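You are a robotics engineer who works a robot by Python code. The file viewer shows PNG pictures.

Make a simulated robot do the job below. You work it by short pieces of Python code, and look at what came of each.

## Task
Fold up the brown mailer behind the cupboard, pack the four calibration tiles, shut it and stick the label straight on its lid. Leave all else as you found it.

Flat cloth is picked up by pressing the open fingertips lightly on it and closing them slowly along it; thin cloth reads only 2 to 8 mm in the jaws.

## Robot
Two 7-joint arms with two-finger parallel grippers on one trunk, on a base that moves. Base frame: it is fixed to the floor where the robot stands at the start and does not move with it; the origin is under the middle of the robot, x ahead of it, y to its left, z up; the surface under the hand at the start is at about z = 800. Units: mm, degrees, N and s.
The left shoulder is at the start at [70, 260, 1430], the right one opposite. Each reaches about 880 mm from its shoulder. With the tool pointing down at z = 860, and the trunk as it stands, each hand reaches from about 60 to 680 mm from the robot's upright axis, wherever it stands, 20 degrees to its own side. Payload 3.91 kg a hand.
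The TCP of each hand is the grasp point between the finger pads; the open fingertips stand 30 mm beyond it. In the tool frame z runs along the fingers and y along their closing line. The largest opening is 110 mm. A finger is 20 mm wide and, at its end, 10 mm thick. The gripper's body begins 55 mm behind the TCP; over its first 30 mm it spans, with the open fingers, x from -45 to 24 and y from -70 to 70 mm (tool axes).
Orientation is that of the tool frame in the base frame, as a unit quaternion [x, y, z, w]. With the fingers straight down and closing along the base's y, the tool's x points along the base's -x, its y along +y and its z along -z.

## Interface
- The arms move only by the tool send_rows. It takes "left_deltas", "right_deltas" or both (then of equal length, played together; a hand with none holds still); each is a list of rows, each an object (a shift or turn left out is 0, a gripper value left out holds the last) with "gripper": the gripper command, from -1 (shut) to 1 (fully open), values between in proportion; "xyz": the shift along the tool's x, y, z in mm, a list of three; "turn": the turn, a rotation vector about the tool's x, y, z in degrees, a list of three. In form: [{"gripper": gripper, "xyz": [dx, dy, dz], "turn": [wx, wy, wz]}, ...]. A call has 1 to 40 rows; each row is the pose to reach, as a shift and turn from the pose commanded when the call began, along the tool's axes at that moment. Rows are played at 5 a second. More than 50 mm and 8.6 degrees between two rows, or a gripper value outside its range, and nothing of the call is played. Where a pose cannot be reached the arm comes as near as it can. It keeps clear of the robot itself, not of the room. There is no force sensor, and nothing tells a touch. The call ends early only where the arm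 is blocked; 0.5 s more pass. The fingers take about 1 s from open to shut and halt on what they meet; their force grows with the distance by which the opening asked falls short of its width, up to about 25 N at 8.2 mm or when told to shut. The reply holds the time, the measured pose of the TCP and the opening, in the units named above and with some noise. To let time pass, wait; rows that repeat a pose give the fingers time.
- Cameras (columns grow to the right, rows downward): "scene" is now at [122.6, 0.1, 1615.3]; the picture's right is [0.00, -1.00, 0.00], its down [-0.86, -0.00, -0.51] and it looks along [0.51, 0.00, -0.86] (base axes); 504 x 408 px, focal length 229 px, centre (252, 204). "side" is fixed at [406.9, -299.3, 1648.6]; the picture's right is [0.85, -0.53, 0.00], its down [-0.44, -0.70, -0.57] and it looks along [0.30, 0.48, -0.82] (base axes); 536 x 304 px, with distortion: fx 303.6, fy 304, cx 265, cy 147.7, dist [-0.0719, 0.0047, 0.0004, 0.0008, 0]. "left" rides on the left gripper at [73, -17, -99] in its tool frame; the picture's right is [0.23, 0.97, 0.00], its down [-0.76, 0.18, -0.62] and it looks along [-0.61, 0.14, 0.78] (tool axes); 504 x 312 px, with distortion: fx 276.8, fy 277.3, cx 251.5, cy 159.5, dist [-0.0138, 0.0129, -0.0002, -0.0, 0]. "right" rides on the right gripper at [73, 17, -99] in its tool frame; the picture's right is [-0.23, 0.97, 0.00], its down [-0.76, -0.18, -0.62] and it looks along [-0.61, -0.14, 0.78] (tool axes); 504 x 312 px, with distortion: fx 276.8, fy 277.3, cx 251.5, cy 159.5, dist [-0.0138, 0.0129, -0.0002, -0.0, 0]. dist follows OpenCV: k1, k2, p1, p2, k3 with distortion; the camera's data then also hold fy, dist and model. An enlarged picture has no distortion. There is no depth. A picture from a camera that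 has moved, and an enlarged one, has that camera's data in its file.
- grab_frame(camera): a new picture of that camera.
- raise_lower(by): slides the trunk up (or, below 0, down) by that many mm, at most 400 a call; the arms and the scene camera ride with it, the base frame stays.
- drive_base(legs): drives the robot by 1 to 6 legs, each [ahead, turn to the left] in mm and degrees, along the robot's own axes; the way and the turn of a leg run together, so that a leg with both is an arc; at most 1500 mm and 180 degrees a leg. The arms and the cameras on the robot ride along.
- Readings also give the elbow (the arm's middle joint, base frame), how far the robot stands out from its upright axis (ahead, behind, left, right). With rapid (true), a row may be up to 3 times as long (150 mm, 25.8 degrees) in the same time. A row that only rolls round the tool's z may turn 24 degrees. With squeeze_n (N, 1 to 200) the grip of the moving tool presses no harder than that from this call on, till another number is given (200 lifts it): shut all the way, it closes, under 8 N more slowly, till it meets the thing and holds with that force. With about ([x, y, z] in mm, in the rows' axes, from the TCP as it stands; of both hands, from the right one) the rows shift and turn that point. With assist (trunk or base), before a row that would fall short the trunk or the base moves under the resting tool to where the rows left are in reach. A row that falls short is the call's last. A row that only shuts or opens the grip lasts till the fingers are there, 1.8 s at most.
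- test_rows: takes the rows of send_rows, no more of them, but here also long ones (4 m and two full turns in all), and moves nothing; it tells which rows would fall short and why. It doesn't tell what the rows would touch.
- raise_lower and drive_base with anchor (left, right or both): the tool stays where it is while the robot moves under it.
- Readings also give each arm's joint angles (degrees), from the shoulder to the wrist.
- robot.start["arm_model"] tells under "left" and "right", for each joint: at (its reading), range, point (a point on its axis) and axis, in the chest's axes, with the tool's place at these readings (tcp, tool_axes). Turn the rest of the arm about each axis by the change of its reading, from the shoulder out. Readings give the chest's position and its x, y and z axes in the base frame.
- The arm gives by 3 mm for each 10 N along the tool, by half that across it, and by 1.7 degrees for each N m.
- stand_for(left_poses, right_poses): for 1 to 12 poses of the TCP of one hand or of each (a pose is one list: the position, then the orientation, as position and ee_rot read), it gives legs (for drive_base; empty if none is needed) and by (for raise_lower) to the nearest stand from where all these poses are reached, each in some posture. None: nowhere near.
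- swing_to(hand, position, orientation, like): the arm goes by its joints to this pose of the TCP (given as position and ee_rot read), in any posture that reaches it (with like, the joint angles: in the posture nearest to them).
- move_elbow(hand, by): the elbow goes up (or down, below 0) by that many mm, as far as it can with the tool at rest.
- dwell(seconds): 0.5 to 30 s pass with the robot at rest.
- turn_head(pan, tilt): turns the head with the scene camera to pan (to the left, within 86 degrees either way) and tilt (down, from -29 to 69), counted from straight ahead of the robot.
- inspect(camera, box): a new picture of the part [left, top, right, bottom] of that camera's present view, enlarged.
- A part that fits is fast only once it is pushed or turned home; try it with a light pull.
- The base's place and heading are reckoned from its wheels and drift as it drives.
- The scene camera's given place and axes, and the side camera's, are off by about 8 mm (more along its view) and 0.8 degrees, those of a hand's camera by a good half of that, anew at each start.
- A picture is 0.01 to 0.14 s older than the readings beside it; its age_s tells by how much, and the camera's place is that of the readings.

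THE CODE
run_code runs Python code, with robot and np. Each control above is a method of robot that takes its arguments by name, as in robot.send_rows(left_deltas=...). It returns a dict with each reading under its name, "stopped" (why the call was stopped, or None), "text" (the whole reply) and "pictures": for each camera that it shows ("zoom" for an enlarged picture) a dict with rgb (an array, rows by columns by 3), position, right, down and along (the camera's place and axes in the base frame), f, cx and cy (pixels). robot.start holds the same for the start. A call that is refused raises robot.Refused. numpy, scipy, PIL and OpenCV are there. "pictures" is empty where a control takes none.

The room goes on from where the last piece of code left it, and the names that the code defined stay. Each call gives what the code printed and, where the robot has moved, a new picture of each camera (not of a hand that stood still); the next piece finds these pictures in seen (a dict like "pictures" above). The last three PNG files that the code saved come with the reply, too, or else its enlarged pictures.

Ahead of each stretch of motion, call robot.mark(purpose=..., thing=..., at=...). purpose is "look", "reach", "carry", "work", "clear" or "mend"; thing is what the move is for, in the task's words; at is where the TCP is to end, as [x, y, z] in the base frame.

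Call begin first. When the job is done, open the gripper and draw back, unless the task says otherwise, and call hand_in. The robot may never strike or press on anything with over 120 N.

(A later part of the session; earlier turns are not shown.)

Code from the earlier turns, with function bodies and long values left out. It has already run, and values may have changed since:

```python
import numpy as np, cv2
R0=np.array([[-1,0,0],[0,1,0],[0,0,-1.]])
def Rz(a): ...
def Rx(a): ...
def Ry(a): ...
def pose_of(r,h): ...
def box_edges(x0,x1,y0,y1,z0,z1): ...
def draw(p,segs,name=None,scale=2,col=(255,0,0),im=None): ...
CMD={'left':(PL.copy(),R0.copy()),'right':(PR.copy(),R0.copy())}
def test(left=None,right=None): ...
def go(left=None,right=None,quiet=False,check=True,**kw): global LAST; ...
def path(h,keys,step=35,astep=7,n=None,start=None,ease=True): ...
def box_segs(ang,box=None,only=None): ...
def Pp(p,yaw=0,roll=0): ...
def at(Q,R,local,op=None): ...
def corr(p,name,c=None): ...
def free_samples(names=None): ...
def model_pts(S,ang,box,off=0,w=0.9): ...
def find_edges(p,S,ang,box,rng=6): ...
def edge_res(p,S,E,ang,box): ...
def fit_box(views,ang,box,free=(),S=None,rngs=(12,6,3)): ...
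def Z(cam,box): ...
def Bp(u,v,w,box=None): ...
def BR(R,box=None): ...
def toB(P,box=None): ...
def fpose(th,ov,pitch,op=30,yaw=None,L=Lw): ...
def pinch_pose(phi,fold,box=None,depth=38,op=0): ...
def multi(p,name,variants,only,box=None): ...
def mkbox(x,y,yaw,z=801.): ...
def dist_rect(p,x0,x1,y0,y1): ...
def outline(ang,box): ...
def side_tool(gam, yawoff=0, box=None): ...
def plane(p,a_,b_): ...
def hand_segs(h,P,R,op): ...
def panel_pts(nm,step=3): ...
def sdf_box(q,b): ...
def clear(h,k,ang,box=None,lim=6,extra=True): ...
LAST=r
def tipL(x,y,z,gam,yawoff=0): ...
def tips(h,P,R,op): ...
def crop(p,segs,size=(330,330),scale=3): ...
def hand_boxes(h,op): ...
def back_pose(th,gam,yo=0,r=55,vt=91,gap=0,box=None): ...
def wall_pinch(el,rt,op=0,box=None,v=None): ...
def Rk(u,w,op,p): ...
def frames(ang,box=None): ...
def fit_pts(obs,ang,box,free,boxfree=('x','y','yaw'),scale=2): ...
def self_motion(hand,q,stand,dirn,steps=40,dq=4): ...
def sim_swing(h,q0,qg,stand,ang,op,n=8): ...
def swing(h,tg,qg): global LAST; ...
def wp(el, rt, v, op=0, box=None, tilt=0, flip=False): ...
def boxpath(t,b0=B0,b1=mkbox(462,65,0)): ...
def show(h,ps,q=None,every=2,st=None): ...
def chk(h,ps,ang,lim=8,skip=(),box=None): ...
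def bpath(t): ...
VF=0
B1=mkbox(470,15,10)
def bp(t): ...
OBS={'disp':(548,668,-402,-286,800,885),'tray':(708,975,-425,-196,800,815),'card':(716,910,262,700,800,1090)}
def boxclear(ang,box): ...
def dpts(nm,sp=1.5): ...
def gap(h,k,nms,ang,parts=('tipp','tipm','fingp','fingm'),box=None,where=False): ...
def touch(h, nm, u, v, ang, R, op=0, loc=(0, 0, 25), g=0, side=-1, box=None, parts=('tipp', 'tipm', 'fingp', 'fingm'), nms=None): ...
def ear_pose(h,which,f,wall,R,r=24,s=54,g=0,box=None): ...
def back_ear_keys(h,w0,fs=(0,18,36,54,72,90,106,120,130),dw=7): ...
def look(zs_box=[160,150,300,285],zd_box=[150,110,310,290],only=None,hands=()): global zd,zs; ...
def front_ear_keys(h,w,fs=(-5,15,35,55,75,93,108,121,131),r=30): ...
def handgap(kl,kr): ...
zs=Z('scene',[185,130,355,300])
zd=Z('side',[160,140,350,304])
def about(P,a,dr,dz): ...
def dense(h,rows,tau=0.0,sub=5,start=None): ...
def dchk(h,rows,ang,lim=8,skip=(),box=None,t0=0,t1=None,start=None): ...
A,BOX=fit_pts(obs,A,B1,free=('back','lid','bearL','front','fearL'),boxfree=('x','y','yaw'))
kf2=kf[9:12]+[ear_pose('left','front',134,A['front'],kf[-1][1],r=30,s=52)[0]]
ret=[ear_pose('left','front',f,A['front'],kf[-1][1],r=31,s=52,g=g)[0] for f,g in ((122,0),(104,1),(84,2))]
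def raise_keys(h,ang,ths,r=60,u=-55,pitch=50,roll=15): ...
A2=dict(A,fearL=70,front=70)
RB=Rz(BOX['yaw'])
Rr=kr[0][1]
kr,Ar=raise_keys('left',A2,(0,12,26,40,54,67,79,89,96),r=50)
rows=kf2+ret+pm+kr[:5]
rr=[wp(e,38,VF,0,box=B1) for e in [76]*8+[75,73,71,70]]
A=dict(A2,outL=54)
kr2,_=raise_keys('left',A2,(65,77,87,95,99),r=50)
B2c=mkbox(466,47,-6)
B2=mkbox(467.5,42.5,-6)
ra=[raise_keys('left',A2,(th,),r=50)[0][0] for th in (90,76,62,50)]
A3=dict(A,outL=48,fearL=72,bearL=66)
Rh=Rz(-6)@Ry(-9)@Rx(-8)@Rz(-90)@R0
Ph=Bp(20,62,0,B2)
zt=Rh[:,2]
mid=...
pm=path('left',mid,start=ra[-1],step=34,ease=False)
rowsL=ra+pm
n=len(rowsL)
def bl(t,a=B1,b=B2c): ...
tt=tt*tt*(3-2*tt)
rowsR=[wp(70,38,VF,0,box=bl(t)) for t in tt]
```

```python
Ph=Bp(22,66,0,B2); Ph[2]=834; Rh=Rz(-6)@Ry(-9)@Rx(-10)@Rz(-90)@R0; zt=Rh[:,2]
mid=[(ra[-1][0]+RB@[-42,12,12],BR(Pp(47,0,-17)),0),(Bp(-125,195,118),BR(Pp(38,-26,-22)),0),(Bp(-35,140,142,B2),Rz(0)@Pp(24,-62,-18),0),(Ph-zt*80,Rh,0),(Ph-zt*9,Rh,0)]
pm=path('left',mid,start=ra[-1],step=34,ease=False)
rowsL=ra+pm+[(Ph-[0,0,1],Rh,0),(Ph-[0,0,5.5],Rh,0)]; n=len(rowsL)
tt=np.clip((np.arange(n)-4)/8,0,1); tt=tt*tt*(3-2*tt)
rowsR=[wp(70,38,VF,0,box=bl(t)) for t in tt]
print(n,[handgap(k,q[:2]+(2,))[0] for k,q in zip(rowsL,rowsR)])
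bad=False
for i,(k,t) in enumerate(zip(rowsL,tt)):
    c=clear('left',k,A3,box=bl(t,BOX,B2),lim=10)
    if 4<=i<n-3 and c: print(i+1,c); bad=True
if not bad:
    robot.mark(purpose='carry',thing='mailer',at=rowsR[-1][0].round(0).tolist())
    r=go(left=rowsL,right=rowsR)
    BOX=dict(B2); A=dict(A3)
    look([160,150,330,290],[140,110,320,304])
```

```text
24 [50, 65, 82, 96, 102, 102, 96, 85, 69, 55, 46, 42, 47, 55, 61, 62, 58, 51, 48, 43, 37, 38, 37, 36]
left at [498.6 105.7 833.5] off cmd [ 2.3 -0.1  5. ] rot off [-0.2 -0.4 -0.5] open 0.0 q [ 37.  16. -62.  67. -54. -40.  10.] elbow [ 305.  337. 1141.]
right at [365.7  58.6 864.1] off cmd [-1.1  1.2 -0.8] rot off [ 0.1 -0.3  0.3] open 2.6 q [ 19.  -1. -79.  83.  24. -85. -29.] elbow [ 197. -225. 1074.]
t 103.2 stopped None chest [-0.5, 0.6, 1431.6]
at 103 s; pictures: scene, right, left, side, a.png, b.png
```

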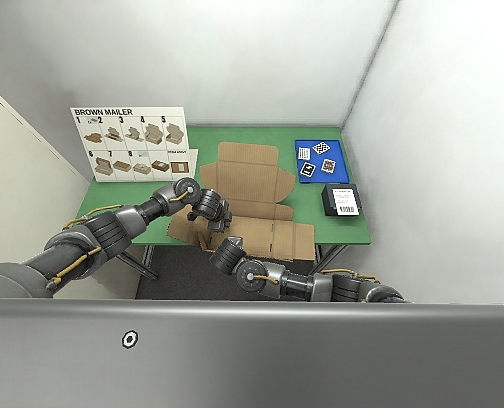

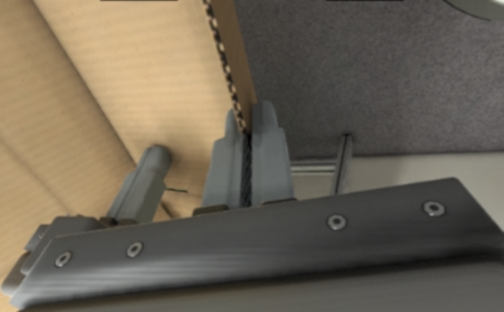

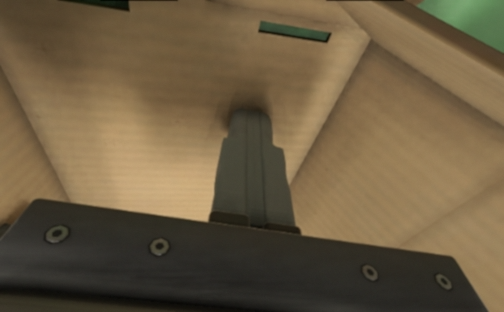

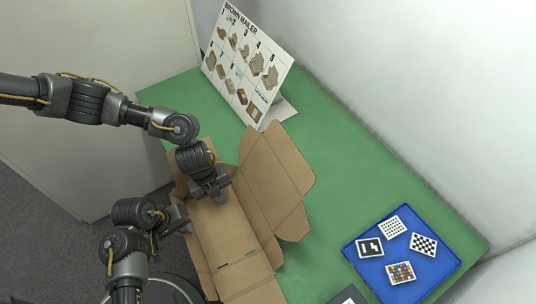

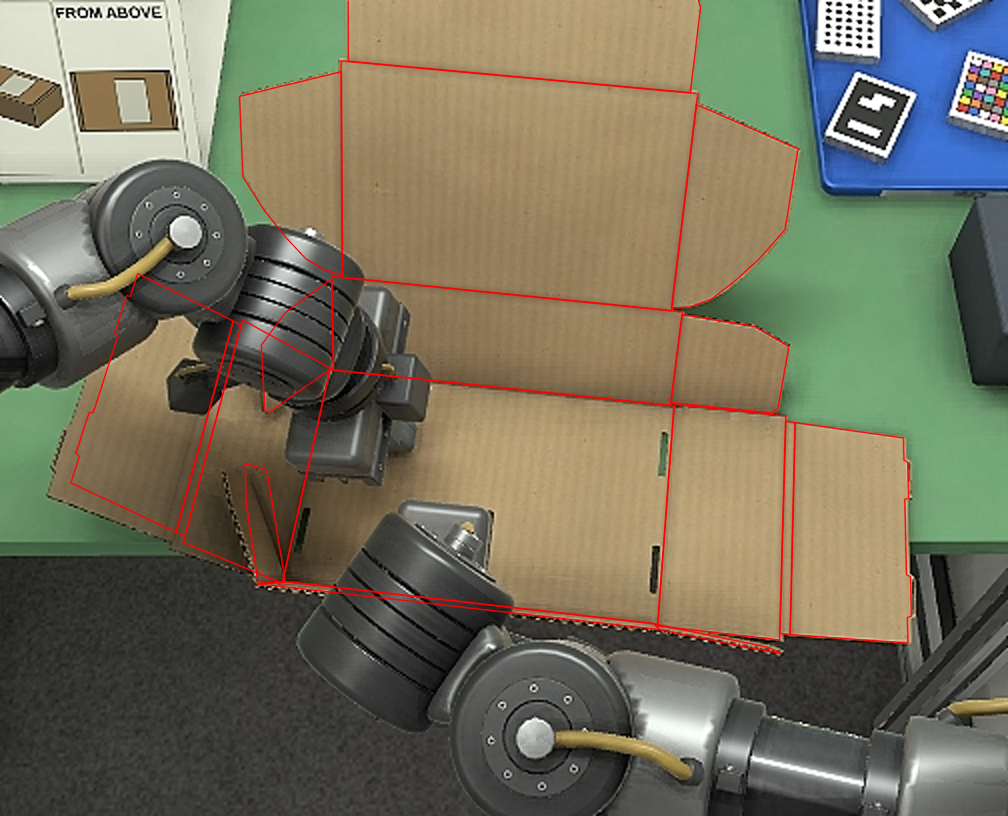

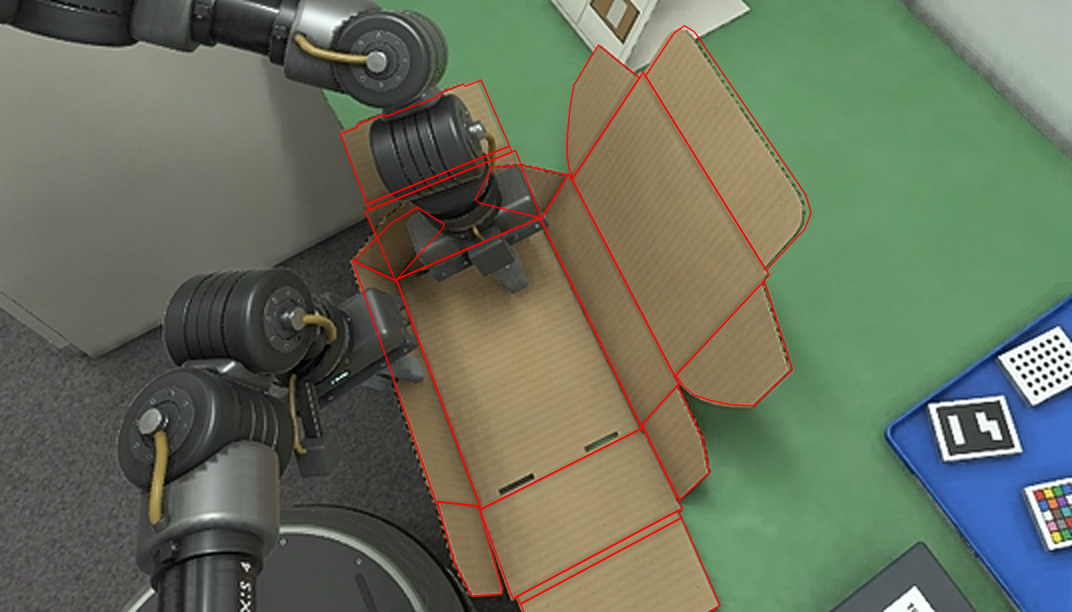

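```python
A.update(outL=38,fearL=60,fearR=-7,bearR=0,front=64,tuck=3)
RB=Rz(BOX['yaw'])
kf=[];Af=[]
for f in (-7,14,35,55,75,93,108,121,133):
    R=BR(Pp(np.interp(f,[-7,75],[26,20]),0,np.interp(f,[-7,75,120],[20,29,33])))
    k,a,nm=ear_pose('right','front',f,64+np.interp(f,[-7,40,133],[0,2,4]),R,r=np.interp(f,[0,50,110],[36,30,26]),s=np.interp(f,[0,60],[43,52])); kf.append(k); Af.append(a)
    w=gap('right',k,[nm],a,where=True); print(f,toB(k[0]).round(0),'r,s',(-w[2]-[76.5,116.8]).round(0),w[3],handgap(CMD['left']+(0,),k),[c for c in clear('right',k,a,lim=10) if not (nm in c and c.startswith(('tip','fing')))])
P,R=CMD['right']; zt=R[:,2]
R64=wp(66,38,VF,box=B2c)[1]
rel=[(P,R,20),(wp(67,58,VF,box=B2c)[0],R64,22),(wp(66,84,VF-4,box=B2c)[0],R64,20)]
mid=[(Bp(-150,-40,112),BR(Pp(26,68,4)),8),(Bp(-152,-125,70),BR(Pp(27,16,16)),0),(kf[0][0]+RB@[-20,2,2],kf[0][1],0)]
pm=path('right',mid,start=rel[-1],step=30,ease=False)
rows=rel+pm+kf
dchk('right',rel+pm,A,lim=14,t0=3)
print(len(pm),len(rows),test(right=rows)); q1=show('right',rows,every=3)
ks,As=[],[]
for f in (0,18,36,54,72,90,106,120,132):
    R=BR(Pp(0,0,np.interp(f,[0,70],[40,33])))
    k,a,nm=ear_pose('right','back',f,60+np.interp(f,[0,40,130],[0,2,4]),R,r=np.interp(f,[0,20,70],[42,34,23]),s=np.interp(f,[0,70],[53,53])); ks.append(k); As.append(a)
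    w=gap('right',k,[nm],a,where=True); print(f,toB(k[0]).round(0),'r,s',(w[2]*[1,-1]-[76.5,116.8]).round(0),w[3],[c for c in clear('right',k,dict(a,fearR=68),lim=14) if not (nm in c and c.startswith(('tip','fing')))])
ret=[ear_pose('right','front',f,66,kf[-1][1],r=27,s=52,g=g)[0] for f,g in ((121,0),(103,1),(82,2))]
mid=[(Bp(-20,-200,66),BR(Pp(14,0,34)),0),(Bp(70,-238,58),BR(Pp(4,0,38)),0),(ks[0][0]+RB@[20,-46,8],ks[0][1],0),(ks[0][0]+RB@[20,-6,2],ks[0][1],0)]
pm2=path('right',mid,start=ret[-1],step=32,ease=False)
dchk('right',pm2,dict(A,fearR=68),lim=16,start=ret[-1],t0=1.5)
show('right',ret+pm2+ks,q=q1,every=2)
```

```text
-7 [-120. -166.   45.] r,s [60. 65.] fingm (202, 'j6', 'house') []
14 [-102. -173.   51.] r,s [34. 36.] tipp (202, 'j6', 'house') []
35 [ -85. -176.   56.] r,s [32. 45.] tipp (201, 'sidebox', 'house') []
55 [ -66. -170.   61.] r,s [29. 53.] tipp (192, 'sidebox', 'house') []
75 [ -52. -156.   65.] r,s [29. 59.] tipp (176, 'sidebox', 'tipp') []
93 [ -46. -139.   66.] r,s [29. 44.] tipp (159, 'sidebox', 'tipp') []
108 [ -44. -128.   65.] r,s [28. 47.] tipp (147, 'sidebox', 'tipp') []
121 [ -45. -117.   64.] r,s [28. 50.] tipp (137, 'sidebox', 'tipp') []
133 [ -48. -106.   62.] r,s [28. 53.] tipp (129, 'sidebox', 'tipp') []
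right closest (mm,row,lag): {'tipp/front': (7.0, 3.0, 0.18), 'tipm/front': (8.0, 3.5, 0.18)}
14 26 every row is in reach
   3 [343.  56. 905.] [ 26.   1. -93.  93.  30. -95. -22.] elb [ 236. -238. 1089.] err 0
   6 [316.  23. 913.] [  32.    7. -107.  103.   41.  -95.    1.] elb [ 262. -275. 1102.] err 0
   9 [308.  -8. 907.] [  31.   12. -109.  107.   50.  -89.   13.] elb [ 254. -313. 1101.] err 0
   12 [304. -37. 889.] [ 18.  19. -97. 109.  51. -75.  18.] elb [ 183. -356. 1080.] err 0
   15 [304. -74. 867.] [  4.  26. -76. 109.  30. -62.  39.] elb [ 105. -398. 1077.] err 0
   18 [ 330. -110.  846.] [  2.  30. -62. 106.   5. -52.  66.] elb [  95. -426. 1089.] err 0
   21 [ 384. -120.  862.] [  9.  32. -53. 102. -24. -43.  87.] elb [ 142. -439. 1102.] err 0
   24 [410. -80. 866.] [ 13.  27. -52.  96. -29. -38.  90.] elb [ 169. -409. 1094.] err 0
   26 [408. -58. 863.] [ 13.  24. -53.  95. -28. -38.  88.] elb [ 170. -394. 1088.] err 0
0 [ 120. -186.   43.] r,s [62. 59.] fingp ['house/flapR 6']
18 [  98. -190.   47.] r,s [58. 68.] fingp []
36 [  76. -185.   55.] r,s [49. 68.] fingp []
54 [  59. -175.   60.] r,s [24. 54.] tipp []
72 [  46. -160.   62.] r,s [19. 59.] tipp []
90 [  40. -142.   65.] r,s [20. 60.] tipp []
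106 [  38. -129.   66.] r,s [28. 48.] tipp []
120 [  39. -117.   65.] r,s [28. 51.] tipp []
132 [  42. -106.   63.] r,s [28. 54.] tipp []
right closest (mm,row,lag): {'house/disp': (-8.0, 7.5, 0), 'house/flapR': (10.0, 9.0, 0), 'tipp/fearR': (6.0, 1.5, 0.18), 'tipm/fearR': (15.0, 1.5, 0.18)}
   2 [409. -85. 867.] [ 13.  28. -52.  97. -30. -37.  90.] elb [ 166. -416. 1097.] err 0
   4 [ 413. -134.  867.] [ 14.  33. -49.  96. -36. -30.  95.] elb [ 170. -447. 1114.] err 0
   6 [ 450. -176.  866.] [ 21.  34. -47.  86. -47. -19.  99.] elb [ 205. -456. 1133.] err 0
   8 [ 506. -201.  860.] [ 31.  30. -48.  65. -56.  -6.  96.] elb [ 264. -433. 1152.] err 0
   10 [ 572. -203.  854.] [ 48.  17. -59.  25. -60.  12.  84.] elb [ 356. -349. 1196.] err 0
   12 [ 586. -163.  846.] [ 53.   9. -86.  15. -48.  33. 100.] elb [ 376. -288. 1206.] err 0
   14 [ 545. -156.  848.] [ 49.   8. -35.   6. -65.  -6.  63.] elb [ 371. -297. 1200.] err 13
   16 [ 508. -137.  861.] [ 49.   6. -34.   6. -69. -11.  65.] elb [ 372. -286. 1201.] err 42
   18 [ 492. -103.  866.] [ 49.   3. -32.   6. -69. -16.  66.] elb [ 373. -265. 1200.] err 55
   20 [494. -78. 866.] [ 49.   0. -35.   6. -67. -15.  69.] elb [ 374. -246. 1201.] err 53
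   21 [499. -67. 864.] [ 49.  -1. -36.   6. -65. -15.  70.] elb [ 374. -237. 1202.] err 50
at 103 s; pictures: scene, side
```

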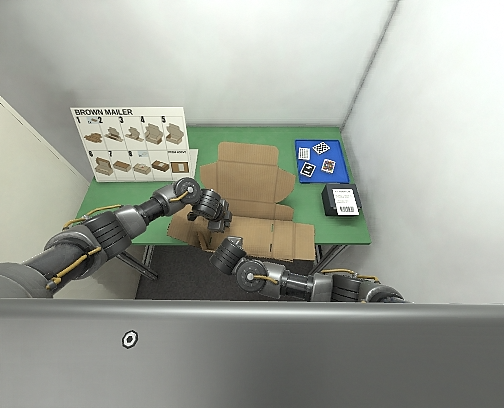

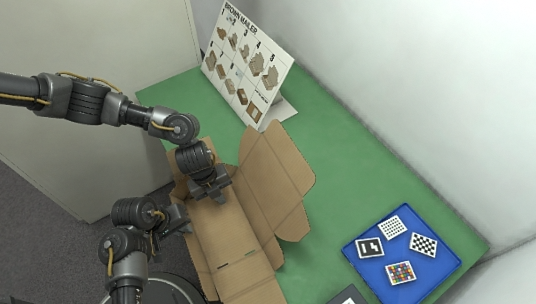

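```python
kf=[];Af=[]
for f in (-7,14,35,55,75,93,108,121,133):
    R=BR(Pp(np.interp(f,[-7,75,133],[24,22,26]),np.interp(f,[-7,55,133],[84,80,62]),np.interp(f,[-7,55,93,133],[2,8,14,18])))
    k,a,nm=ear_pose('right','front',f,64+np.interp(f,[-7,40,133],[0,2,5]),R,r=np.interp(f,[0,50,110],[36,30,25]),s=np.interp(f,[0,60],[45,52])); kf.append(k); Af.append(a)
    w=gap('right',k,[nm],a,where=True); print(f,toB(k[0]).round(0),'r,s',(-w[2]-[76.5,116.8]).round(0),w[3],handgap(CMD['left']+(0,),k)[0],[c for c in clear('right',k,a,lim=10) if not (nm in c and c.startswith(('tip','fing')))])
mid=[(Bp(-152,-40,112),BR(Pp(26,88,0)),6),(Bp(-156,-120,72),BR(Pp(26,85,1)),0),(kf[0][0]+RB@[-20,3,2],kf[0][1],0)]
pm=path('right',mid,start=rel[-1],step=32,ease=False)
rows=rel+pm+kf
dchk('right',rel+pm,A,lim=14,t0=3)
print(len(pm),len(rows),test(right=rows)); q1=show('right',rows,every=3)
ks,As=[],[]
for f in (0,18,36,54,72,90,106,120,132):
    R=BR(Pp(np.interp(f,[0,54,132],[0,-2,2]),np.interp(f,[0,54,132],[80,80,95]),np.interp(f,[0,70],[26,20])))
    k,a,nm=ear_pose('right','back',f,60+np.interp(f,[0,40,130],[0,2,4]),R,r=np.interp(f,[0,20,70],[42,35,23]),s=np.interp(f,[0,70],[56,53])); ks.append(k); As.append(a)
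    w=gap('right',k,[nm],a,where=True); print(f,toB(k[0]).round(0),'r,s',(w[2]*[1,-1]-[76.5,116.8]).round(0),w[3],handgap(CMD['left']+(0,),k)[0],[c for c in clear('right',k,dict(a,fearR=68),lim=14) if not (nm in c and c.startswith(('tip','fing')))])
ret=[ear_pose('right','front',f,67,kf[-1][1],r=27,s=52,g=g)[0] for f,g in ((121,0),(103,1),(82,2))]
mid=[(Bp(-20,-192,70),BR(Pp(17,70,19)),0),(Bp(70,-230,62),BR(Pp(5,78,23)),0),(ks[0][0]+RB@[20,-42,10],ks[0][1],0),(ks[0][0]+RB@[20,-6,2],ks[0][1],0)]
pm2=path('right',mid,start=ret[-1],step=32,ease=False)
dchk('right',pm2,dict(A,fearR=68),lim=18,start=ret[-1],t0=1.5)
show('right',ret+pm2+ks,q=q1,every=2)
```

```text
-7 [-122. -160.   45.] r,s [70. 48.] fingm 188 []
14 [-107. -168.   51.] r,s [70. 44.] fingm 191 []
35 [ -87. -170.   57.] r,s [59. 54.] fingm 188 []
55 [ -67. -162.   63.] r,s [26. 56.] tipm 178 []
75 [ -53. -147.   67.] r,s [24. 60.] tipm 165 []
93 [ -47. -135.   67.] r,s [24. 47.] tipp 155 []
108 [ -45. -122.   65.] r,s [24. 51.] tipp 144 []
121 [ -47. -110.   64.] r,s [24. 56.] tipp 135 []
133 [-51. -99.  62.] r,s [24. 59.] tipp 128 []
right closest (mm,row,lag): {'tipp/front': (7.0, 3.0, 0.18), 'tipm/front': (6.0, 3.5, 0.18)}
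6 18 every row is in reach
   3 [343.  56. 905.] [ 26.   1. -93.  93.  30. -95. -22.] elb [ 236. -238. 1089.] err 0
   6 [303. -19. 899.] [  33.   11. -110.  106.   35.  -96.   -6.] elb [ 266. -307. 1108.] err 0
   9 [309. -99. 848.] [ 22.  24. -97. 105.  32. -80. -13.] elb [ 199. -389. 1096.] err 0
   12 [ 363. -117.  858.] [  6.  24. -61. 105.   8. -72. -19.] elb [ 126. -391. 1077.] err 0
   15 [406. -87. 868.] [  0.  14. -40. 101.  -8. -66. -17.] elb [  98. -331. 1058.] err 0
   18 [406. -51. 863.] [ -0.  11. -42.  98.  -0. -60. -15.] elb [  92. -310. 1054.] err 0
0 [ 122. -184.   45.] r,s [64. 57.] fingp 215 ['sidebox/flapR 4', 'tipm/table 14', 'cam/disp 10']
18 [ 101. -188.   50.] r,s [60. 64.] fingp 215 []
36 [  80. -184.   57.] r,s [56. 70.] fingp 206 []
54 [  60. -171.   62.] r,s [48. 71.] fingp 190 []
72 [  47. -156.   65.] r,s [19. 57.] tipp 173 []
90 [  40. -138.   68.] r,s [19. 59.] tipp 157 []
106 [  37. -124.   69.] r,s [26. 47.] tipm 144 []
120 [  38. -112.   68.] r,s [26. 51.] tipm 132 []
132 [  41. -101.   66.] r,s [26. 54.] tipm 122 []
right closest (mm,row,lag): {'tipp/fearR': (6.0, 1.5, 0.18), 'tipp/bearR': (14.0, 7.0, 0.18), 'tipm/bearR': (16.0, 6.75, 0.18), 'cam/disp': (-0.0, 9.0, 0), 'sidebox/flapR': (6.0, 9.0, 0), 'tipm/table': (16.0, 9.0, 0), 'tipp/table': (17.0, 9.0, 0), 'fingp/fearR': (13.0, 1.5, 0.18), 'tipm/fearR': (7.0, 1.5, 0.18), 'fingm/fearR': (15.0, 1.5, 0.18)}
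   2 [407. -81. 869.] [ -2.  13. -37. 101.  -8. -60. -12.] elb [  81. -326. 1056.] err 0
   4 [ 413. -127.  870.] [ -2.  13. -22. 101. -35. -61.  -2.] elb [  84. -333. 1057.] err 0
   6 [ 452. -167.  870.] [  8.  11.  -9.  89. -66. -58.   8.] elb [ 151. -331. 1065.] err 0
   8 [ 506. -193.  864.] [ 21.  13.  -8.  69. -73. -52.   4.] elb [ 230. -339. 1094.] err 0
   10 [ 572. -196.  859.] [ 36.  11. -11.  39. -66. -45. -11.] elb [ 315. -328. 1147.] err 0
   12 [ 588. -161.  848.] [ 42.   6. -13.  24. -57. -42. -20.] elb [ 347. -296. 1172.] err 0
   14 [ 549. -155.  851.] [ 33.   8. -12.  45. -66. -48.  -6.] elb [ 301. -307. 1132.] err 0
   16 [ 510. -134.  863.] [ 27.   7. -12.  58. -76. -57.   8.] elb [ 272. -298. 1110.] err 0
   18 [493. -99. 869.] [ 25.   5. -16.  65. -75. -59.   7.] elb [ 256. -283. 1099.] err 0
   20 [494. -73. 869.] [ 25.   4. -20.  66. -70. -59.   1.] elb [ 255. -274. 1098.] err 0
   21 [498. -63. 867.] [ 25.   3. -22.  65. -67. -58.  -3.] elb [ 258. -270. 1100.] err 0
at 103 s; pictures: scene, side
```

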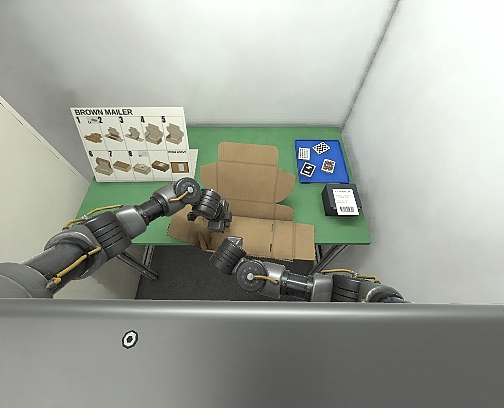

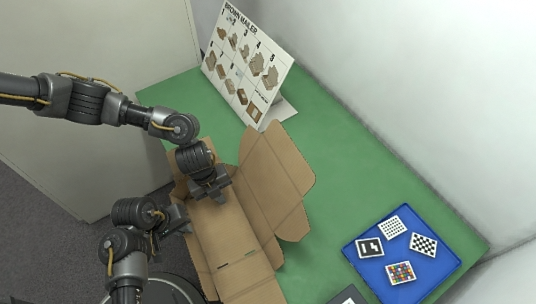

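```python
kf=[];Af=[]
for f in (-7,14,35,55,75,93,108,121,133):
    R=BR(Pp(np.interp(f,[-7,75,133],[22,22,26]),np.interp(f,[-7,55,133],[86,80,62]),np.interp(f,[-7,14,55,93,133],[-7,-4,6,14,18])))
    k,a,nm=ear_pose('right','front',f,64+np.interp(f,[-7,40,133],[0,2,5]),R,r=np.interp(f,[0,50,110],[36,30,25]),s=np.interp(f,[0,60],[52,53])); kf.append(k); Af.append(a)
    w=gap('right',k,[nm],a,where=True); print(f,toB(k[0]).round(0),'r,s',(-w[2]-[76.5,116.8]).round(0),w[3])
mid=[(Bp(-148,-40,114),BR(Pp(25,88,-5)),6),(Bp(-154,-122,76),BR(Pp(24,87,-8)),0),(kf[0][0]+RB@[-20,3,2],kf[0][1],0)]
pm=path('right',mid,start=rel[-1],step=30,ease=False)
rows=rel+pm+kf
dchk('right',rel+pm,A,lim=14,t0=3.5)
print(len(pm),len(rows),test(right=rows)); q1=show('right',rows,every=2)
for yw in (-30,0,30,50,65):
  for ro in (24,30):
    R=BR(Pp(0,yw,ro)); k,a,nm=ear_pose('right','back',0,60,R,r=44,s=57)
    print(yw,ro,[ [c for c in clear('right',(k[0]+RB@np.array(d),R,0),a,lim=22) if 'bearR' not in c and 'table' not in c and 'tip' not in c] for d in ([18,-4,2],[18,-38,12])])
```

```text
-7 [-123. -163.   45.] r,s [64. 58.] fingm
14 [-107. -171.   51.] r,s [70. 45.] fingm
35 [ -86. -172.   58.] r,s [65. 56.] fingm
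55 [ -66. -162.   64.] r,s [53. 63.] fingm
75 [ -52. -146.   67.] r,s [24. 62.] tipm
93 [ -46. -135.   67.] r,s [24. 48.] tipp
108 [ -45. -122.   66.] r,s [23. 53.] tipp
121 [ -46. -110.   64.] r,s [24. 56.] tipp
133 [-51. -99.  62.] r,s [24. 60.] tipp
right closest (mm,row,lag): {'tipp/front': (8.0, 3.5, 0.18), 'tipm/front': (7.0, 3.5, 0.18)}
7 19 every row is in reach
   2 [356.  59. 882.] [ 23.   0. -89.  87.  28. -89. -24.] elb [ 222. -231. 1083.] err 0
   4 [325.  35. 913.] [  29.    3. -100.   97.   32. -101.  -16.] elb [ 253. -249. 1097.] err 0
   6 [308. -11. 907.] [  32.    8. -106.  103.   33. -104.  -10.] elb [ 263. -282. 1103.] err 0
   8 [302. -59. 879.] [  30.   14. -107.  103.   34. -100.   -9.] elb [ 251. -321. 1101.] err 0
   10 [ 309. -102.  848.] [ 23.  20. -99. 102.  35. -91. -17.] elb [ 211. -362. 1092.] err 0
   12 [ 343. -116.  852.] [ 17.  22. -83. 102.  32. -85. -26.] elb [ 178. -376. 1084.] err 0
   14 [ 385. -112.  865.] [  1.  16. -48. 103.  13. -74. -37.] elb [  95. -344. 1060.] err 0
   16 [407. -87. 868.] [ -5.   6. -31. 101.  -0. -66. -36.] elb [  63. -285. 1051.] err 0
   18 [410. -62. 865.] [ -6.   3. -31.  98.   2. -62. -34.] elb [  59. -265. 1050.] err 0
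   19 [407. -50. 863.] [ -6.   2. -31.  98.   3. -60. -33.] elb [  54. -258. 1050.] err 0
-30 24 [['house/flapR -10'], ['house/flapR 18', 'house/disp 18']]
-30 30 [['house/flapR -3'], ['house/disp 8']]
0 24 [['house/flapR -10'], ['house/flapR 19', 'house/disp 19']]
0 30 [['house/flapR -4'], ['house/disp 10']]
30 24 [['mountp/flapR 20', 'house/flapR -1', 'sidebox/flapR 12', 'wrist/flapR 21'], ['house/disp 15']]
30 30 [['house/flapR 5', 'sidebox/flapR 20'], ['house/disp 6']]
50 24 [['mountp/flapR 21', 'house/flapR 9', 'sidebox/flapR -1', 'wrist/flapR 21'], ['house/disp 19']]
50 30 [['house/flapR 17', 'sidebox/flapR 9'], ['house/disp 9']]
65 24 [['house/flapR 15', 'sidebox/flapR 2', 'wrist/flapR 22', 'cam/disp 19'], []]
65 30 [['sidebox/flapR 13', 'cam/disp 15'], ['house/disp 17', 'cam/disp 17']]
at 103 s; pictures: scene, side
```

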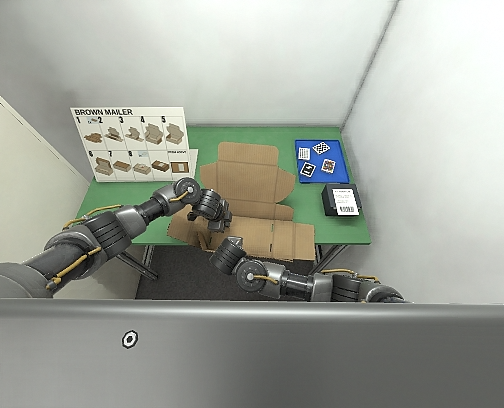

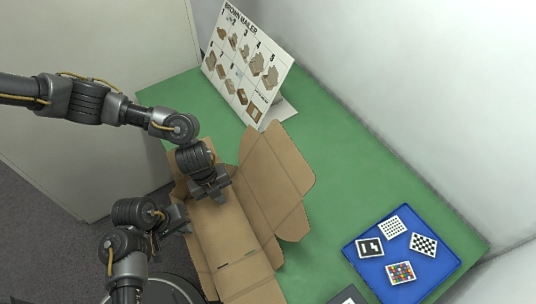

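```python
robot.mark(purpose='work',thing='front-right ear of the mailer',at=kf[-1][0].round(0).tolist())
r=go(right=rel+pm+kf[:5])
print(r['stands out'])
A.update(fearR=75,front=67)
look([160,150,330,290],[140,110,320,304])
```

```text
left at [498.5 103.6 834.9] off cmd [ 2.2 -2.2  6.4] rot off [-0.1 -0.5 -0.4] open 0.0 q [ 37.  16. -62.  67. -54. -40.  10.] elbow [ 305.  337. 1141.]
right at [400.7 -99.3 870.6] off cmd [ 0.4 -1.8  2.3] rot off [ 0.2 -0.1  0. ] open 0.0 q [  6.  19. -47. 102. -14. -70.  -6.] elbow [ 128. -361. 1067.]
t 108.0 stopped None chest [-1.2, -1.3, 1430.4]
[549.0, 284.0, 422.0, 436.0]
at 108 s; pictures: scene, right, side, a.png, b.png
```

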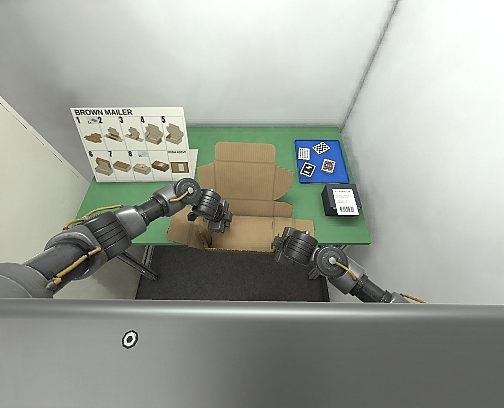

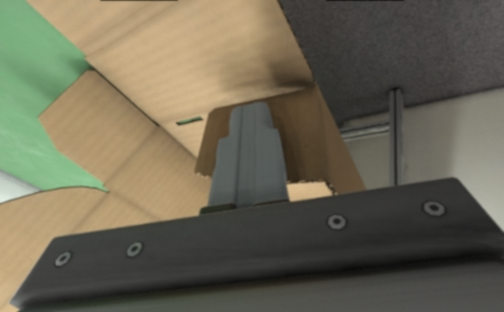

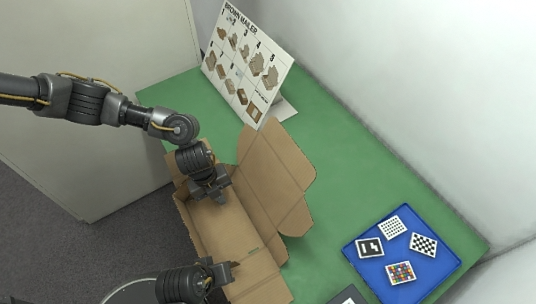

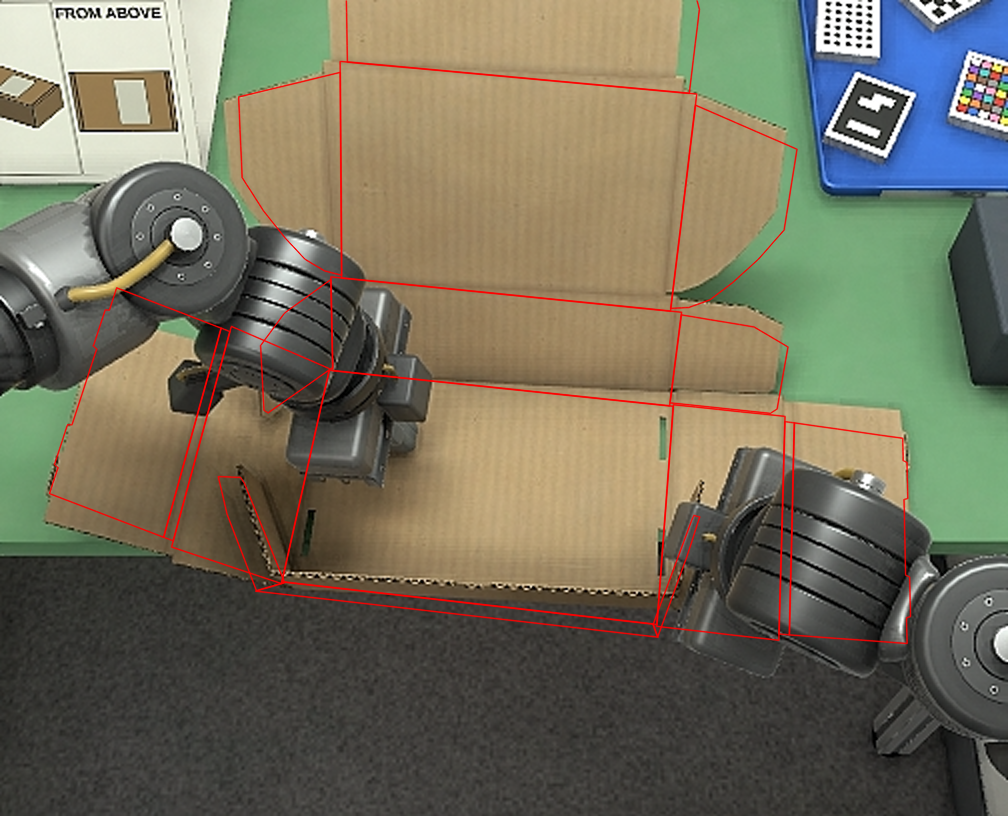

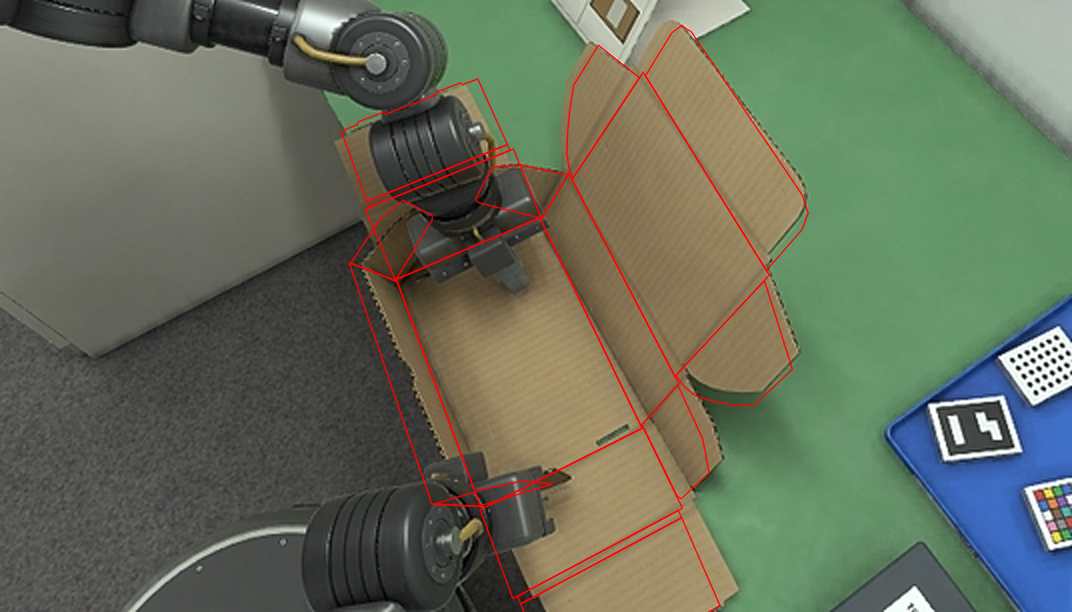

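```python
obs=[(zs,'inL',-70.5,274.5,45,524),(zs,'outL',-77.7,195.3,172,562),(zs,'base',76.5,-119.3,672,390),(zs,'inR',70.5,-274.5,900,409),(zs,'lid',298,-109.5,683,78),(zs,'lid',298,109.5,325,62),(zs,'flapL',269,174.3,223,100),(zs,'flapR',269,-174.3,787,129),(zs,'bearR',132,-189,783,325),(zs,'front',-151,116.8,272,574),(zs,'fearL',-133,189,241,466),(zs,'fearR',-133,-189,700,484),
(zd,'inL',-70.5,274.5,336,141),(zd,'inR',70.5,-274.5,738,586),(zd,'flapL',269,174.3,592,45),(zd,'flapR',269,-174.3,800,352),(zd,'front',-151,116.8,364,263)]
A,BOX=fit_pts(obs,dict(A,front=80),dict(BOX,yaw=-2),free=('back','lid','front','fearL','fearR','outL'),boxfree=('x','y','yaw'))
draw(zs,box_segs(A,BOX),'a.png'); draw(zd,box_segs(A,BOX),'b.png')
print(gap('right',pose_of(LAST,'right')+(0,),['fearR'],A,where=True))
```

```text
{'x': np.float64(472.4), 'y': np.float64(39.3), 'yaw': np.float64(-2.8), 'back': np.float64(59.1), 'lid': np.float64(-0.7), 'front': np.float64(75.9), 'fearL': np.float64(65.2), 'fearR': np.float64(78.0), 'outL': np.float64(26.5)} res [2. 1. 1. 1. 1. 1. 2. 2. 0. 0. 1. 2. 1. 4. 4. 3. 3.]
(np.float64(1.4222431524508916), 'fearR', array([-113., -144.]), 'tipp', array([-12.34163913,   9.9760815 ,  30.37982068]))
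at 108 s; pictures: a.png, b.png
```

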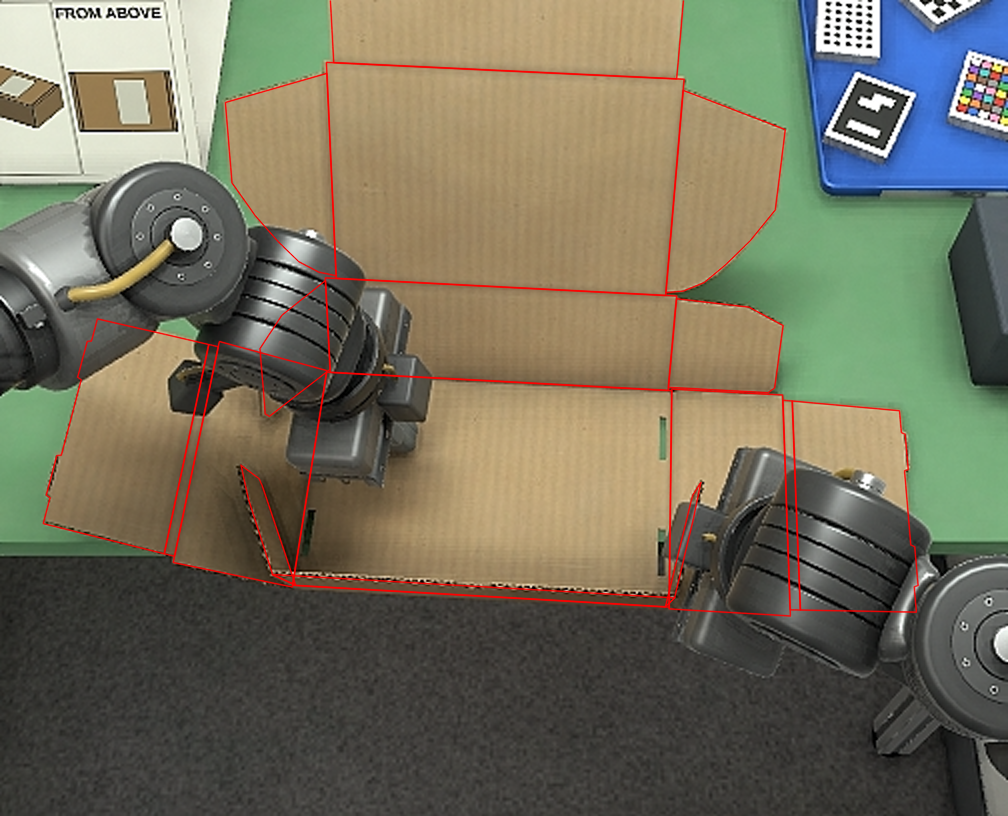

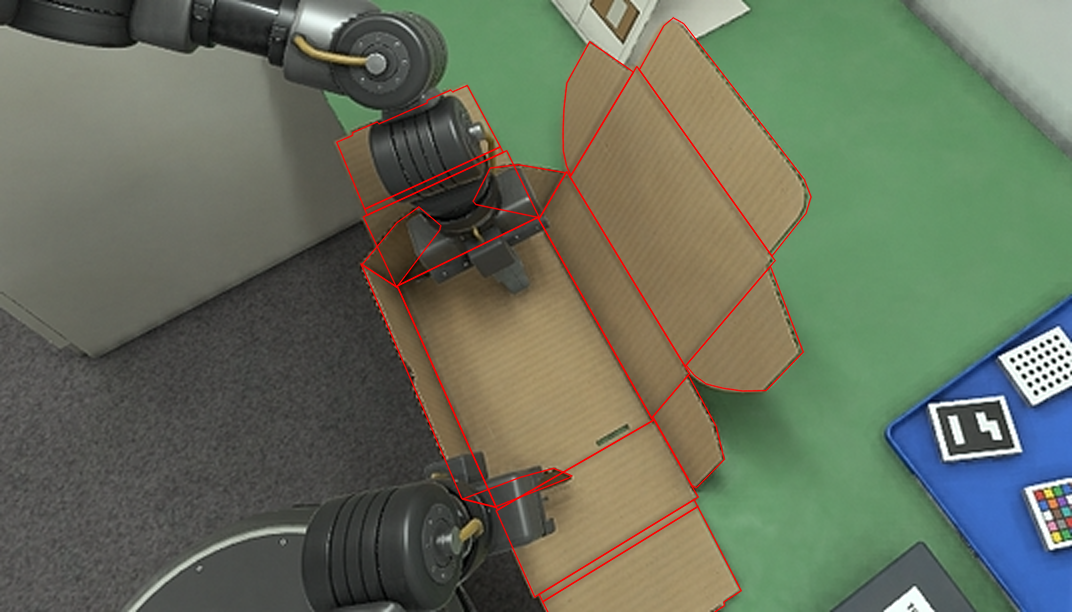

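```python
RB=Rz(BOX['yaw']); kf=[];Af=[]
for f,s,r_,wl in ((84,38,31,73),(95,46,27,71),(108,51,25,70),(121,52,25,70),(133,52,25,70)):
    R=BR(Pp(np.interp(f,[75,133],[22,25]),np.interp(f,[75,133],[72,60]),np.interp(f,[75,93,133],[11,14,18])))
    k,a,nm=ear_pose('right','front',f,wl,R,r=r_,s=s); kf.append(k); Af.append(a)
print(toB(CMD['right'][0]).round(0),[toB(k[0]).round(0) for k in kf])
ret=[ear_pose('right','front',f,68,kf[-1][1],r=27,s=52,g=g)[0] for f,g in ((121,0),(103,1),(82,2))]
ks,As=[],[]
for f in (0,18,36,54,72,90,106,120,132):
    R=BR(Pp(np.interp(f,[0,54,132],[0,-2,2]),np.interp(f,[0,54,132],[65,70,85]),np.interp(f,[0,70],[29,21])))
    k,a,nm=ear_pose('right','back',f,59+np.interp(f,[0,40,130],[0,2,4]),R,r=np.interp(f,[0,20,70],[44,36,23]),s=np.interp(f,[0,70],[57,53])); ks.append(k); As.append(a)
mid=[(Bp(-20,-192,72),BR(Pp(17,62,20)),0),(Bp(66,-228,66),BR(Pp(5,64,26)),0),(ks[0][0]+RB@[16,-40,14],ks[0][1],0),(ks[0][0]+RB@[19,-6,3],ks[0][1],0)]
pm2=path('right',mid,start=ret[-1],step=30,ease=False)
dchk('right',pm2,dict(A,fearR=68,front=66),lim=18,start=ret[-1],t0=1.7)
OBS['label']=(518,660,-388,-302,872,888)
def obsgap(h,rows):
    best={}
    for k in rows:
        for bn,b in hand_boxes(h,k[2]).items():
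            V=np.array([a+(c-a)*t for a,c in box_edges(*b) for t in (0,.25,.5,.75,1)])@k[1].T+k[0]
            for on,ob in OBS.items():
                d=round(float(sdf_box(V,ob).min()))
                if on not in best or d<best[on][0]: best[on]=(d,bn)
    return best
print(obsgap('right',pm2+ks))
rows=kf+ret+pm2
print(len(rows),test(right=rows+ks)); show('right',rows+ks,every=3)
```

```text
[ -65. -140.   67.] [array([ -60., -140.,   63.]), array([ -50., -134.,   63.]), array([ -45., -123.,   64.]), array([ -46., -110.,   63.]), array([-50., -99.,  61.])]
right closest (mm,row,lag): {'tipp/bearR': (11.0, 7.25, 0.18), 'tipm/bearR': (15.0, 6.75, 0.18), 'cam/disp': (0.0, 8.75, 0), 'sidebox/flapR': (12.0, 9.0, 0), 'tipm/table': (17.0, 9.0, 0), 'tipp/fearR': (8.0, 1.75, 0.18), 'fingp/fearR': (15.0, 1.75, 0.18), 'tipm/fearR': (12.0, 1.75, 0.18)}
{'disp': (4, 'cam'), 'tray': (90, 'house'), 'card': (362, 'sidebox'), 'label': (4, 'cam')}
17 every row is in reach
   3 [422. -81. 865.] [  4.  15. -39.  97. -19. -62.  -4.] elb [ 121. -337. 1061.] err 0
   6 [419. -69. 867.] [  3.  14. -39.  98. -17. -60.  -2.] elb [ 112. -331. 1059.] err 0
   9 [ 428. -133.  871.] [  3.  16. -23.  98. -44. -57.  10.] elb [ 115. -352. 1064.] err 0
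   12 [ 495. -184.  870.] [ 19.  16. -14.  75. -71. -47.  20.] elb [ 217. -356. 1093.] err 0
   15 [ 587. -193.  863.] [ 44.  11. -17.  25. -64. -36.  -2.] elb [ 351. -324. 1182.] err 0
   18 [ 586. -152.  846.] [ 45.   5.  -9.  15. -56. -41. -15.] elb [ 360. -290. 1186.] err 0
   21 [ 525. -136.  864.] [ 31.   7. -13.  51. -74. -53.  12.] elb [ 292. -300. 1124.] err 0
   24 [505. -86. 870.] [ 27.   4. -19.  62. -72. -56.  10.] elb [ 271. -280. 1108.] err 0
   26 [509. -64. 867.] [ 28.   3. -23.  61. -67. -55.   4.] elb [ 274. -271. 1109.] err 0
at 108 s; pictures: scene, side
```

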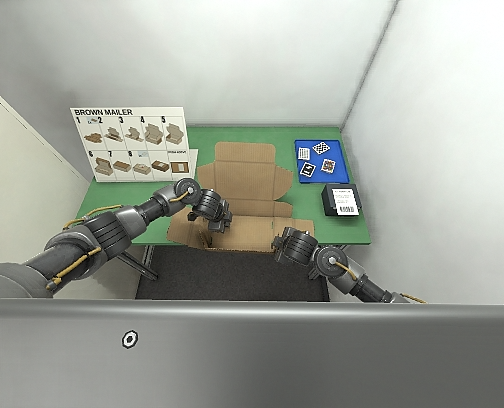

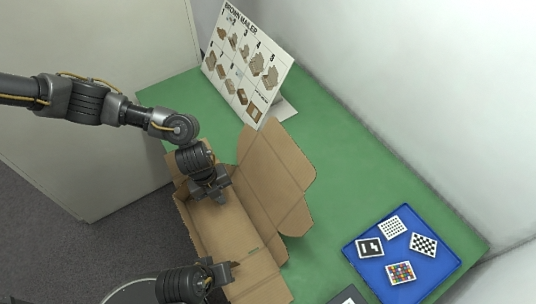

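```python
ks,As=[],[]
for f in (0,16,33,50,68,86,103,119,132):
    R=BR(Pp(np.interp(f,[0,54,132],[17,15,15]),np.interp(f,[0,132],[15,0]),np.interp(f,[0,70],[13,20])))
    k,a,nm=ear_pose('right','back',f,59+np.interp(f,[0,40,130],[0,3,5]),R,r=np.interp(f,[0,33,70],[52,40,24]),s=np.interp(f,[0,33,70],[52,52,53])); ks.append(k); As.append(a)
    w=gap('right',k,[nm],a,where=True); print(f,toB(k[0]).round(0),'r,s',(w[2]*[1,-1]-[76.5,116.8]).round(0),w[3],w[4].round(0),handgap(CMD['left']+(0,),k)[0],[c for c in clear('right',k,dict(a,fearR=68,front=66),lim=14) if not (nm in c and c.startswith(('tip','fing')))])
mid=[(Bp(-22,-186,78),BR(Pp(21,42,18)),0),(Bp(50,-218,84),BR(Pp(18,24,15)),0),(ks[0][0]+RB@[14,-38,22],ks[0][1],0),(ks[0][0]+RB@[19,-5,4],ks[0][1],0)]
pm2=path('right',mid,start=ret[-1],step=28,ease=False)
dchk('right',pm2,dict(A,fearR=68,front=66),lim=18,start=ret[-1],t0=1.7)
print(obsgap('right',pm2+ks))
rows=kf+ret+pm2
print(len(rows),test(right=rows+ks)); show('right',rows+ks,every=3)
```

```text
0 [ 130. -174.   47.] r,s [67. 49.] fingp [ 12.  15. -13.] 182 ['fingp/flapR 14', 'mountp/flapR 11', 'house/flapR 8', 'sidebox/flapR 4']
16 [ 111. -183.   53.] r,s [62. 60.] fingp [ 12.  15. -11.] 187 []
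33 [  88. -185.   59.] r,s [57. 70.] fingp [ 11.  15. -10.] 186 []
50 [  63. -176.   64.] r,s [44. 72.] fingp [11. 15. -1.] 176 []
68 [  43. -158.   65.] r,s [40. 72.] fingp [ 5. 15.  2.] 160 []
86 [  35. -141.   68.] r,s [30. 45.] tipp [-10.  11.  30.] 145 []
103 [  32. -127.   69.] r,s [30. 48.] tipp [-10.  11.  30.] 131 []
119 [  33. -113.   68.] r,s [30. 51.] tipp [-10.  11.  31.] 117 []
132 [  37. -101.   66.] r,s [30. 54.] tipp [-10.  10.  31.] 106 []
right closest (mm,row,lag): {'tipp/fearR': (0.0, 1.75, 0.18), 'fingp/fearR': (5.0, 1.75, 0.18), 'tipm/fearR': (2.0, 1.75, 0.18), 'tipp/bearR': (10.0, 8.25, 0.18), 'house/flapR': (-4.0, 11.0, 0), 'sidebox/flapR': (-5.0, 11.0, 0), 'mountp/flapR': (5.0, 11.0, 0), 'fingp/flapR': (11.0, 11.0, 0), 'mountm/flapR': (16.0, 11.0, 0), 'wrist/flapR': (18.0, 11.0, 0), 'fingm/fearR': (9.0, 1.75, 0.18), 'tipm/bearR': (17.0, 8.0, 0.18)}
{'disp': (44, 'house'), 'tray': (84, 'tipm'), 'card': (358, 'house'), 'label': (57, 'house')}
19 every row is in reach
   3 [422. -81. 865.] [  4.  15. -39.  97. -19. -62.  -4.] elb [ 121. -337. 1061.] err 0
   6 [419. -69. 867.] [  3.  14. -39.  98. -17. -60.  -2.] elb [ 112. -331. 1059.] err 0
   9 [ 419. -120.  871.] [ -1.  15. -27. 100. -32. -59.   8.] elb [  95. -345. 1060.] err 0
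   12 [ 461. -161.  882.] [  4.   8.  -8.  95. -54. -63.  29.] elb [ 127. -311. 1058.] err 0
   15 [ 543. -181.  883.] [ 16.   5.  -3.  78. -52. -66.  34.] elb [ 205. -293. 1076.] err 0
   18 [ 609. -175.  866.] [ 27.   4.  -9.  58. -38. -60.  30.] elb [ 270. -285. 1107.] err 0
   21 [ 575. -149.  854.] [ 22.   3.  -9.  64. -37. -61.  33.] elb [ 238. -274. 1089.] err 0
   24 [ 508. -121.  866.] [ 11.  -3.   0.  79. -48. -68.  41.] elb [ 175. -244. 1065.] err 0
   27 [500. -75. 869.] [ 10.  -5.  -6.  80. -39. -69.  44.] elb [ 166. -223. 1064.] err 0
   28 [504. -63. 867.] [ 11.  -6.  -8.  79. -36. -68.  45.] elb [ 171. -220. 1066.] err 0
at 108 s; pictures: scene, side
```

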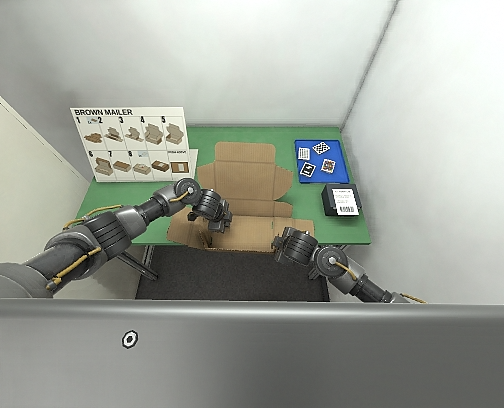

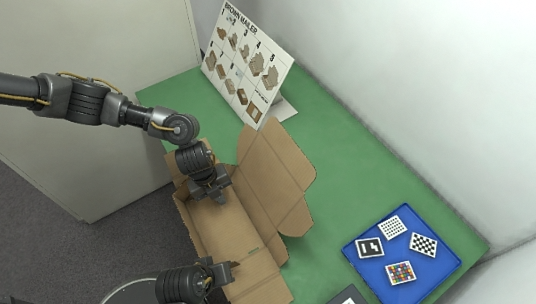

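```python
mid=[(Bp(-34,-186,74),BR(Pp(23,44,18)),0),(Bp(20,-214,82),BR(Pp(23,28,16)),0),(Bp(84,-220,82),BR(Pp(24,14,15)),0)]
pm2=path('right',mid,start=ret[-1],step=30,ease=False)
dchk('right',pm2,dict(A,fearR=68,front=66),lim=18,start=ret[-1],t0=1.7)
robot.mark(purpose='work',thing='front-right ear of the mailer',at=kf[-1][0].round(0).tolist())
r=go(right=kf+ret+pm2)
A.update(fearR=68,front=64,fearL=62)
look([160,150,330,290],[140,110,320,304])
```

```text
right closest (mm,row,lag): {'tipp/fearR': (3.0, 1.75, 0.18), 'fingp/fearR': (9.0, 1.75, 0.18), 'tipm/fearR': (5.0, 1.75, 0.18), 'tipp/bearR': (17.0, 7.0, 0), 'fingm/fearR': (13.0, 1.75, 0.18)}
left at [498.6 103.7 834.9] off cmd [ 2.3 -2.1  6.4] rot off [-0.2 -0.4 -0.3] open 0.0 q [ 37.  16. -62.  67. -54. -40.  10.] elbow [ 304.  341. 1146.]
right at [ 544.7 -184.8  885.2] off cmd [-1.  -0.3  2.2] rot off [0.1 0.1 0. ] open 0.0 q [ 12.   5.  -4.  82. -41. -62.  31.] elbow [ 180. -292. 1068.]
t 111.4 stopped None chest [-1.0, -1.1, 1430.7]
at 111 s; pictures: scene, right, side, a.png, b.png
```

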